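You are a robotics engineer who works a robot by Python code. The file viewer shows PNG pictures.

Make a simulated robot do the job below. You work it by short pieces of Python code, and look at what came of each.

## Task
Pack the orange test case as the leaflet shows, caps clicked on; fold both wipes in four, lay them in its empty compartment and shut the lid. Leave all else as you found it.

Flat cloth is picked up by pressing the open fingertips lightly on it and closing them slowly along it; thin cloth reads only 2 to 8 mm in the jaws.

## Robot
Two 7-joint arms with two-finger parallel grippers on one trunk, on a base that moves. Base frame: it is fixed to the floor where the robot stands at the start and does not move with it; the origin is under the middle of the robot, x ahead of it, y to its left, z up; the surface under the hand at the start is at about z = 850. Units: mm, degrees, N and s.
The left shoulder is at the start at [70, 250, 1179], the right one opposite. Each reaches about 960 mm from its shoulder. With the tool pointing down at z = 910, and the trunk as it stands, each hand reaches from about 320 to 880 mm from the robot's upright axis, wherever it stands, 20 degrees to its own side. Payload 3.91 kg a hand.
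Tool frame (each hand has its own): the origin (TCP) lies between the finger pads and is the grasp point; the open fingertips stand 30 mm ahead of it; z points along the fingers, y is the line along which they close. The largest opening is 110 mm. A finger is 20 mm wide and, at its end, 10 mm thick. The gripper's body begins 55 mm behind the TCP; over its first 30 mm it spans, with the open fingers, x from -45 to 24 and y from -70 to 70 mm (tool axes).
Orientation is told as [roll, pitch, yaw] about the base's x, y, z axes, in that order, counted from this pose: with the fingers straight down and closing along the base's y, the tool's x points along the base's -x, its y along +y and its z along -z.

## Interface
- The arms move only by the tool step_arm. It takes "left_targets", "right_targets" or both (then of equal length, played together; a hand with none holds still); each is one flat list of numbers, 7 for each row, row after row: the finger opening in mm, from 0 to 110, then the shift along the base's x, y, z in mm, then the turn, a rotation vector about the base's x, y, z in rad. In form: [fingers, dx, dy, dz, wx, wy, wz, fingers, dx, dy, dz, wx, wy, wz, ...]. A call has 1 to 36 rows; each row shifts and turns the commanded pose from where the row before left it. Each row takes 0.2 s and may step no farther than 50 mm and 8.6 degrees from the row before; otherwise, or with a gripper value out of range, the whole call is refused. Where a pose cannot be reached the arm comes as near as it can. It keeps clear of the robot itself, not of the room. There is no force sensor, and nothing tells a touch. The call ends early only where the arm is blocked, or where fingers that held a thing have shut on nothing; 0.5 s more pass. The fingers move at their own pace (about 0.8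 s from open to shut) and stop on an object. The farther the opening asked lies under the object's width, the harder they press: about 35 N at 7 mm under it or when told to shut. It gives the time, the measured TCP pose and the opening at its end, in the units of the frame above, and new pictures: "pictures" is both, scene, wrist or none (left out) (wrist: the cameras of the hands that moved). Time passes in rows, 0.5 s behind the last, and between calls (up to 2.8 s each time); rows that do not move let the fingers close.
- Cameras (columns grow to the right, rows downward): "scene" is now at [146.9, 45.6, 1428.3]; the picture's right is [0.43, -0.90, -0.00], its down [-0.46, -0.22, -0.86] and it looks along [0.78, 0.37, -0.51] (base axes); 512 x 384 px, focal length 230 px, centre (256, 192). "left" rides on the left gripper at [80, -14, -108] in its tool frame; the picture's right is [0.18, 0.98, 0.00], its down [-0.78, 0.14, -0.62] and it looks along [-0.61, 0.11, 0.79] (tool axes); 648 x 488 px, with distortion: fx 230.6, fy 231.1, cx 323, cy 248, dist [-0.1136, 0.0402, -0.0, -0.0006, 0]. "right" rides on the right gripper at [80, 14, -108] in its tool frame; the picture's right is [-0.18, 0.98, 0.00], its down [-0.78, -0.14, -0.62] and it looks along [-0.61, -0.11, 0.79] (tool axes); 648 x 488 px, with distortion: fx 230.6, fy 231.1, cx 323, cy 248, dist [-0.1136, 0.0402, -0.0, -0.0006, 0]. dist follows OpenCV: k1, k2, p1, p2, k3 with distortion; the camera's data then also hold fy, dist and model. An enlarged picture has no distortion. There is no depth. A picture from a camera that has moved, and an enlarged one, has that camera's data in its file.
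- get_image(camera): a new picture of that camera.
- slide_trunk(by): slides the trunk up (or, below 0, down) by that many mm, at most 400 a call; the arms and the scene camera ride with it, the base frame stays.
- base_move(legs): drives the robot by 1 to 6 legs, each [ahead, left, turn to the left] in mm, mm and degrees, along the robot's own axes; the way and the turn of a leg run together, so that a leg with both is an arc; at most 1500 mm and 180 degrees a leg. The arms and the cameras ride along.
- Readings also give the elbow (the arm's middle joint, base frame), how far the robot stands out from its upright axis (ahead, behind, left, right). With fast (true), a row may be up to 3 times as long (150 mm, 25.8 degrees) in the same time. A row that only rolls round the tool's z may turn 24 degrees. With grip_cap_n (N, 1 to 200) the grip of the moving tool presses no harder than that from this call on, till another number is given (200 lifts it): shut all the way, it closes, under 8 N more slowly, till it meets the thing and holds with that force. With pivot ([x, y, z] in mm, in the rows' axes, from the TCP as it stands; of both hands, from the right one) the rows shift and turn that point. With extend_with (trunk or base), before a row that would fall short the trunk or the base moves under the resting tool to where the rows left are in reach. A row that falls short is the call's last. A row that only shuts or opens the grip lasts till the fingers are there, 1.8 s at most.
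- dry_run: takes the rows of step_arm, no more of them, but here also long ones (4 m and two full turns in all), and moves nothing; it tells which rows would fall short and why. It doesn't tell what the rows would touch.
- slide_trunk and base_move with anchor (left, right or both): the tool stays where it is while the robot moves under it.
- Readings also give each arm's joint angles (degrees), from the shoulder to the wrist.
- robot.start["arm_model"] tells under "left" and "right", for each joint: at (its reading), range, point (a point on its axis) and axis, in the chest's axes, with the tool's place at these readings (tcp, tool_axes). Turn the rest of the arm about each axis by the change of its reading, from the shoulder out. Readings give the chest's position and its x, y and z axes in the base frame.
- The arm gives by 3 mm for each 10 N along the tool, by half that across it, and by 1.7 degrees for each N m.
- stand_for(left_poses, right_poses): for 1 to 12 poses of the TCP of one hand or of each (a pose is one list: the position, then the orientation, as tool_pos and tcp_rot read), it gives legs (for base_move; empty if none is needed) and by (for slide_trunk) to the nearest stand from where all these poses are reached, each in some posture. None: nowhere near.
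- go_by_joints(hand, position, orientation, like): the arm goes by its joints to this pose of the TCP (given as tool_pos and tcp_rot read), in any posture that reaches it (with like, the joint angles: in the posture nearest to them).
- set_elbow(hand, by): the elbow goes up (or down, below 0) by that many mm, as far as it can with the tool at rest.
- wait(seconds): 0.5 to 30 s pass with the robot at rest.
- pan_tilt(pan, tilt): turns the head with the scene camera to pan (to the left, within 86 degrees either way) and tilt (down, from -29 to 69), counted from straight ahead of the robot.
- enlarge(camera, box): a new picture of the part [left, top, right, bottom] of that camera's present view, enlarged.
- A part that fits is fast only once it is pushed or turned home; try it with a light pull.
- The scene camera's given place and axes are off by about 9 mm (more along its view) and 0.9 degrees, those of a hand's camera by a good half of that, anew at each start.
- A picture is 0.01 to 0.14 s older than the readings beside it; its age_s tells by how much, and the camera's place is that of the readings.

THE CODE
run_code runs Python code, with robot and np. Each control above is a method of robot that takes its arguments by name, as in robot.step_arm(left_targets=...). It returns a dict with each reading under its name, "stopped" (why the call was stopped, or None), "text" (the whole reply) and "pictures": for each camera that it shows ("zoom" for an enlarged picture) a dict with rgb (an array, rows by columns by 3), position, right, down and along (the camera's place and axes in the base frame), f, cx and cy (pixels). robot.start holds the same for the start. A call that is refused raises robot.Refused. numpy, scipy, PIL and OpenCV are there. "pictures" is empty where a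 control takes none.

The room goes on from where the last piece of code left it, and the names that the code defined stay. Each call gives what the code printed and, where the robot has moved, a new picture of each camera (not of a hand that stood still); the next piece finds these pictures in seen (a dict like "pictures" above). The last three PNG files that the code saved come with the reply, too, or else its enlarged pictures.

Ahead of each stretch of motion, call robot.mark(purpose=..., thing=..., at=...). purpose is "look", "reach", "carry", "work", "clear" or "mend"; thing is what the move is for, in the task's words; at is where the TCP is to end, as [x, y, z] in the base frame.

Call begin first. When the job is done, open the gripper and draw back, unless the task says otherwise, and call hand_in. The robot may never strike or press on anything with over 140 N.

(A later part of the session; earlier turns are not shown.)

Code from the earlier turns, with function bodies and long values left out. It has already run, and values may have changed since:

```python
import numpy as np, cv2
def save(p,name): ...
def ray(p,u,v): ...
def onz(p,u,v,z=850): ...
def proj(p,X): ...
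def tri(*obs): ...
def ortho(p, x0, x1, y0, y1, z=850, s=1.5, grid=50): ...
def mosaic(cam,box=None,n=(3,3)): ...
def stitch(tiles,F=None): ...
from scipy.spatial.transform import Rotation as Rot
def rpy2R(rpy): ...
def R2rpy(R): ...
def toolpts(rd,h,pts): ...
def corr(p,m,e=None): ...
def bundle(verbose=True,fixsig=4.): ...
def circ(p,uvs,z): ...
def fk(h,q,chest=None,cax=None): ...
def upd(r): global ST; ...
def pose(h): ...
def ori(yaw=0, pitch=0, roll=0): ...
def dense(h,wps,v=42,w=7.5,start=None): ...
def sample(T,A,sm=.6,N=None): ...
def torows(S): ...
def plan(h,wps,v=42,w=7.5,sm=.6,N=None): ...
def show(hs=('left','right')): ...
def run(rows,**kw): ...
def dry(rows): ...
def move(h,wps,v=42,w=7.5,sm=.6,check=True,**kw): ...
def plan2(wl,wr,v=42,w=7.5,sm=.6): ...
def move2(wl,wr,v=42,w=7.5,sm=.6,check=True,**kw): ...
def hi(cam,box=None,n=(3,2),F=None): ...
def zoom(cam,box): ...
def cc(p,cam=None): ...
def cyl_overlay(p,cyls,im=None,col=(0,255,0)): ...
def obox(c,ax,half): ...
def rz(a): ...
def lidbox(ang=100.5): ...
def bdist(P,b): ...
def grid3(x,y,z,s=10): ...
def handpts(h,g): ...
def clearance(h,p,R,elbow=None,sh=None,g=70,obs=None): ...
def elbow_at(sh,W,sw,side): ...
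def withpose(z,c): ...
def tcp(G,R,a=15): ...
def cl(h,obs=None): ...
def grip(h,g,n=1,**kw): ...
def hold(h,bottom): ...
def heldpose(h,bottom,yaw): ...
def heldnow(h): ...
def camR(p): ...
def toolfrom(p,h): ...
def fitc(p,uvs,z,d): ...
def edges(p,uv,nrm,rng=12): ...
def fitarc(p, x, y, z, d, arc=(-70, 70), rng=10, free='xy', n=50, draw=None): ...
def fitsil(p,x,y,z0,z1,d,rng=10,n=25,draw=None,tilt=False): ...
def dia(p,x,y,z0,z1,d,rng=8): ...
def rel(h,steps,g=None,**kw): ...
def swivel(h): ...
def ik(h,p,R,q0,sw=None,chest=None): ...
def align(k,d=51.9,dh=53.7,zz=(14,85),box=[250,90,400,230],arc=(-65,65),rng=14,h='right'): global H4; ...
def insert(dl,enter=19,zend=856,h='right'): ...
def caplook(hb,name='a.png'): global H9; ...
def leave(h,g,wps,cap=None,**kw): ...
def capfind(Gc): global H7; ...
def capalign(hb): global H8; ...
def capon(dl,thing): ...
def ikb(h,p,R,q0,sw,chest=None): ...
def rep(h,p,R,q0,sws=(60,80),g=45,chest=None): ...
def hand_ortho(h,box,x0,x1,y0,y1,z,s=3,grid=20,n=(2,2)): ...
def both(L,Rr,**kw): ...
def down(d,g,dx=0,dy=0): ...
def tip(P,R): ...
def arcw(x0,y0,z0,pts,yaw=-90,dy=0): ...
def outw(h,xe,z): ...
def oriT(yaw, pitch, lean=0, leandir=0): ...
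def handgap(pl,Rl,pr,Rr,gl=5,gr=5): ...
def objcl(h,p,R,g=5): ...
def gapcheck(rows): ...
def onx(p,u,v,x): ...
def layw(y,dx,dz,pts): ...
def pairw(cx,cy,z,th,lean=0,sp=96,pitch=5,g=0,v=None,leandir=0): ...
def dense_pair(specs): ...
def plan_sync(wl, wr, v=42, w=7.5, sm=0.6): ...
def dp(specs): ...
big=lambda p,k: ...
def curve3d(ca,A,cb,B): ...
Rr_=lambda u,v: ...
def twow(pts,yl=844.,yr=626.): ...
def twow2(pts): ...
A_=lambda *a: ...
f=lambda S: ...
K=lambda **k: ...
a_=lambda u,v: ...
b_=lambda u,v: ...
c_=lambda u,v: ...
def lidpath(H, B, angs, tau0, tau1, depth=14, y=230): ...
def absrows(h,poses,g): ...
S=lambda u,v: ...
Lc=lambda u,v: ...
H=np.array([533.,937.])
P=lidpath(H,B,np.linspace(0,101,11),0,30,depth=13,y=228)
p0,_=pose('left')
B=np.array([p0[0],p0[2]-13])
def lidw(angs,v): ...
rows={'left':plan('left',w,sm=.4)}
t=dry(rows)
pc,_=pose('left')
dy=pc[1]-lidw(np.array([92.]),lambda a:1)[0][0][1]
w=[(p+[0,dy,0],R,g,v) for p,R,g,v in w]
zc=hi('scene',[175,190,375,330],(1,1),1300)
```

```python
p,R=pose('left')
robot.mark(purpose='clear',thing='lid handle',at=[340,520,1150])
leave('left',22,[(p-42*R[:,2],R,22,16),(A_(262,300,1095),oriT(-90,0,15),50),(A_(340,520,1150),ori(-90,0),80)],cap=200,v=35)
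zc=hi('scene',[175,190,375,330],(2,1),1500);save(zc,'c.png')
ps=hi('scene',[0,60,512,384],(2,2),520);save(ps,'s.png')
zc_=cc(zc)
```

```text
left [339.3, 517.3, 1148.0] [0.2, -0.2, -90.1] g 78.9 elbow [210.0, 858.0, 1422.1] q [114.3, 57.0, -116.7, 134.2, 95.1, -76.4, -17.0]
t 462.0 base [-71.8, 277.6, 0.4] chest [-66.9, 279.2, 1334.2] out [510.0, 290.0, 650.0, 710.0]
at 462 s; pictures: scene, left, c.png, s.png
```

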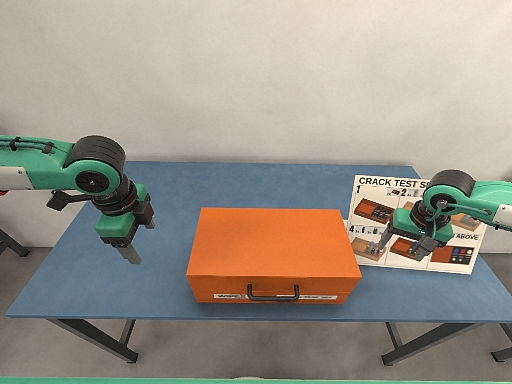

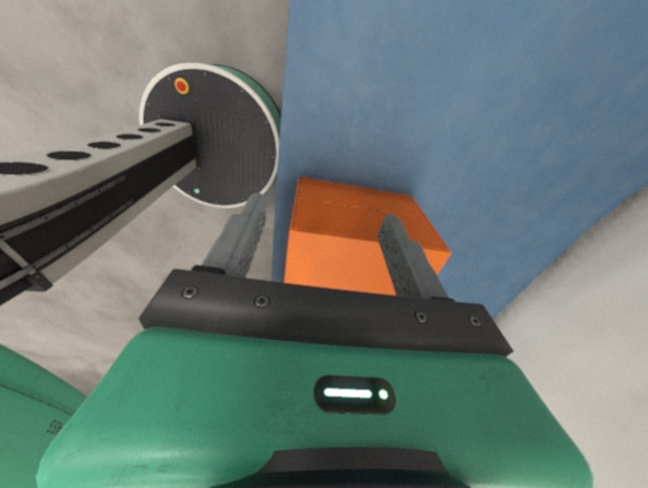

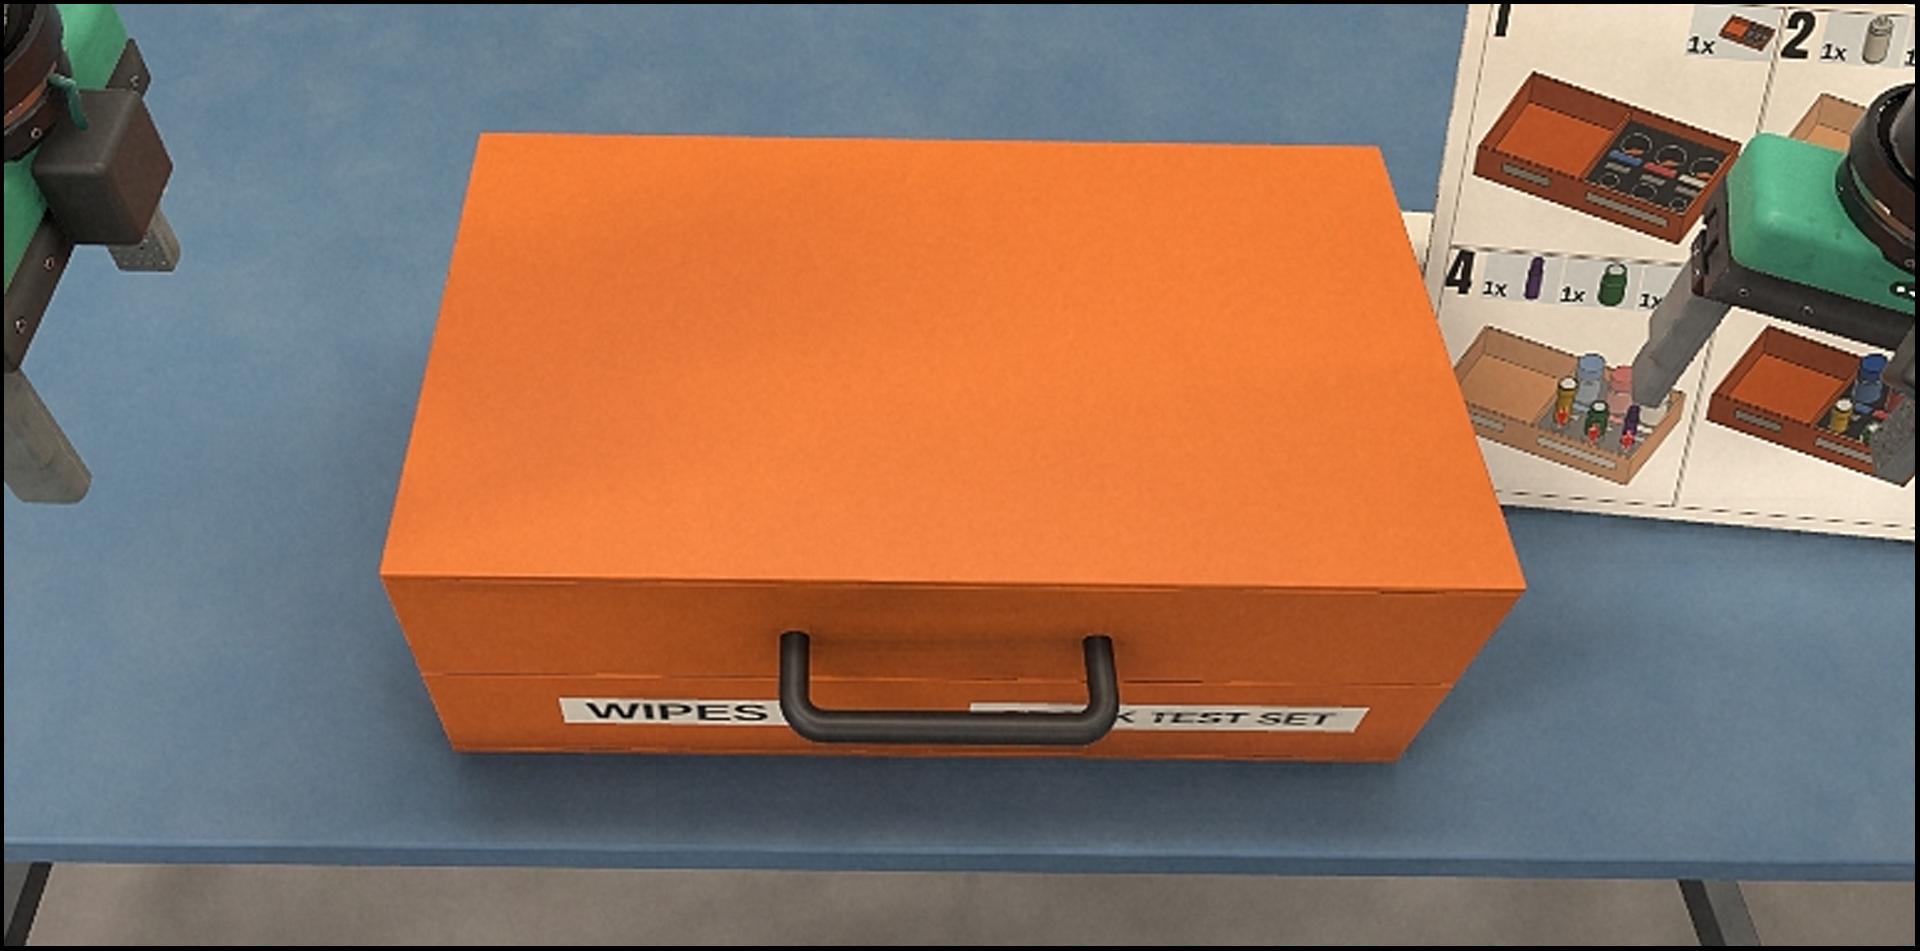

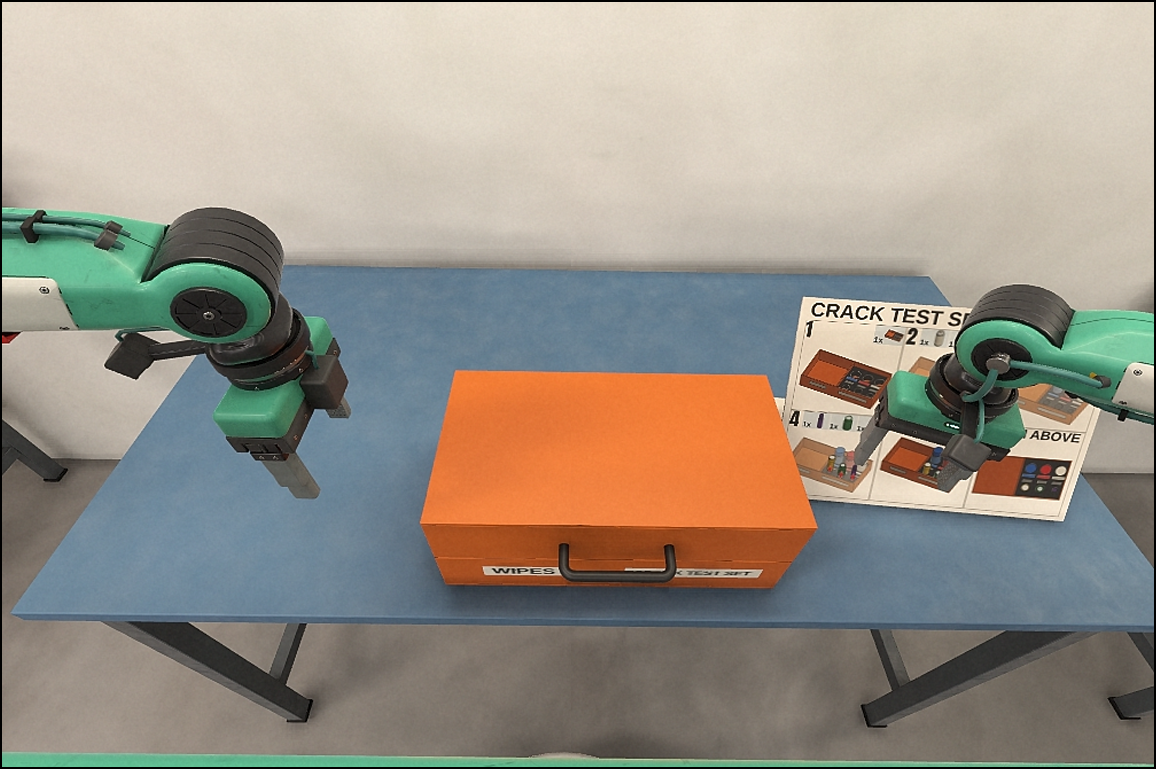

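```python
print('seam corners',[onz(zc_,u,v,935).round(1).tolist() for u,v in[(421,673),(1452,686)]],'before: [321.1, 440.7] [326.7, 13.5]')
save(zoom('left',[280,165,460,300]),'h.png');show()
```

```text
seam corners [[318.2, 440.9, 935.0], [322.7, 14.2, 935.0]] before: [321.1, 440.7] [326.7, 13.5]
left [339.3, 517.3, 1148.0] [0.2, -0.2, -90.1] g 78.9 elbow [210.0, 858.0, 1422.1] q [114.3, 57.0, -116.7, 134.2, 95.1, -76.4, -17.0]
right [389.6, -99.7, 1065.3] [-0.1, 0.2, -20.1] g 78.3 elbow [132.0, -347.1, 1364.0] q [107.6, 73.3, -123.2, 121.2, -94.3, 73.5, -112.4]
t 462.0 base [-71.8, 277.6, 0.4] chest [-66.9, 279.2, 1334.2] out [510.0, 290.0, 650.0, 710.0]
at 462 s; pictures: h.png
```

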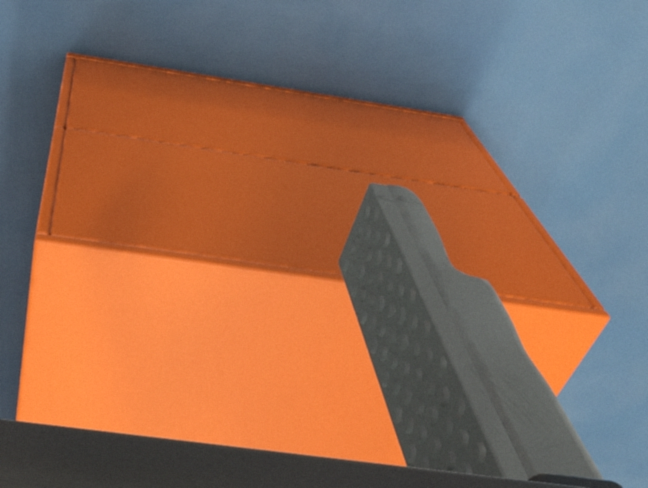

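Request:
hand_in()

```text
Handed in.
```

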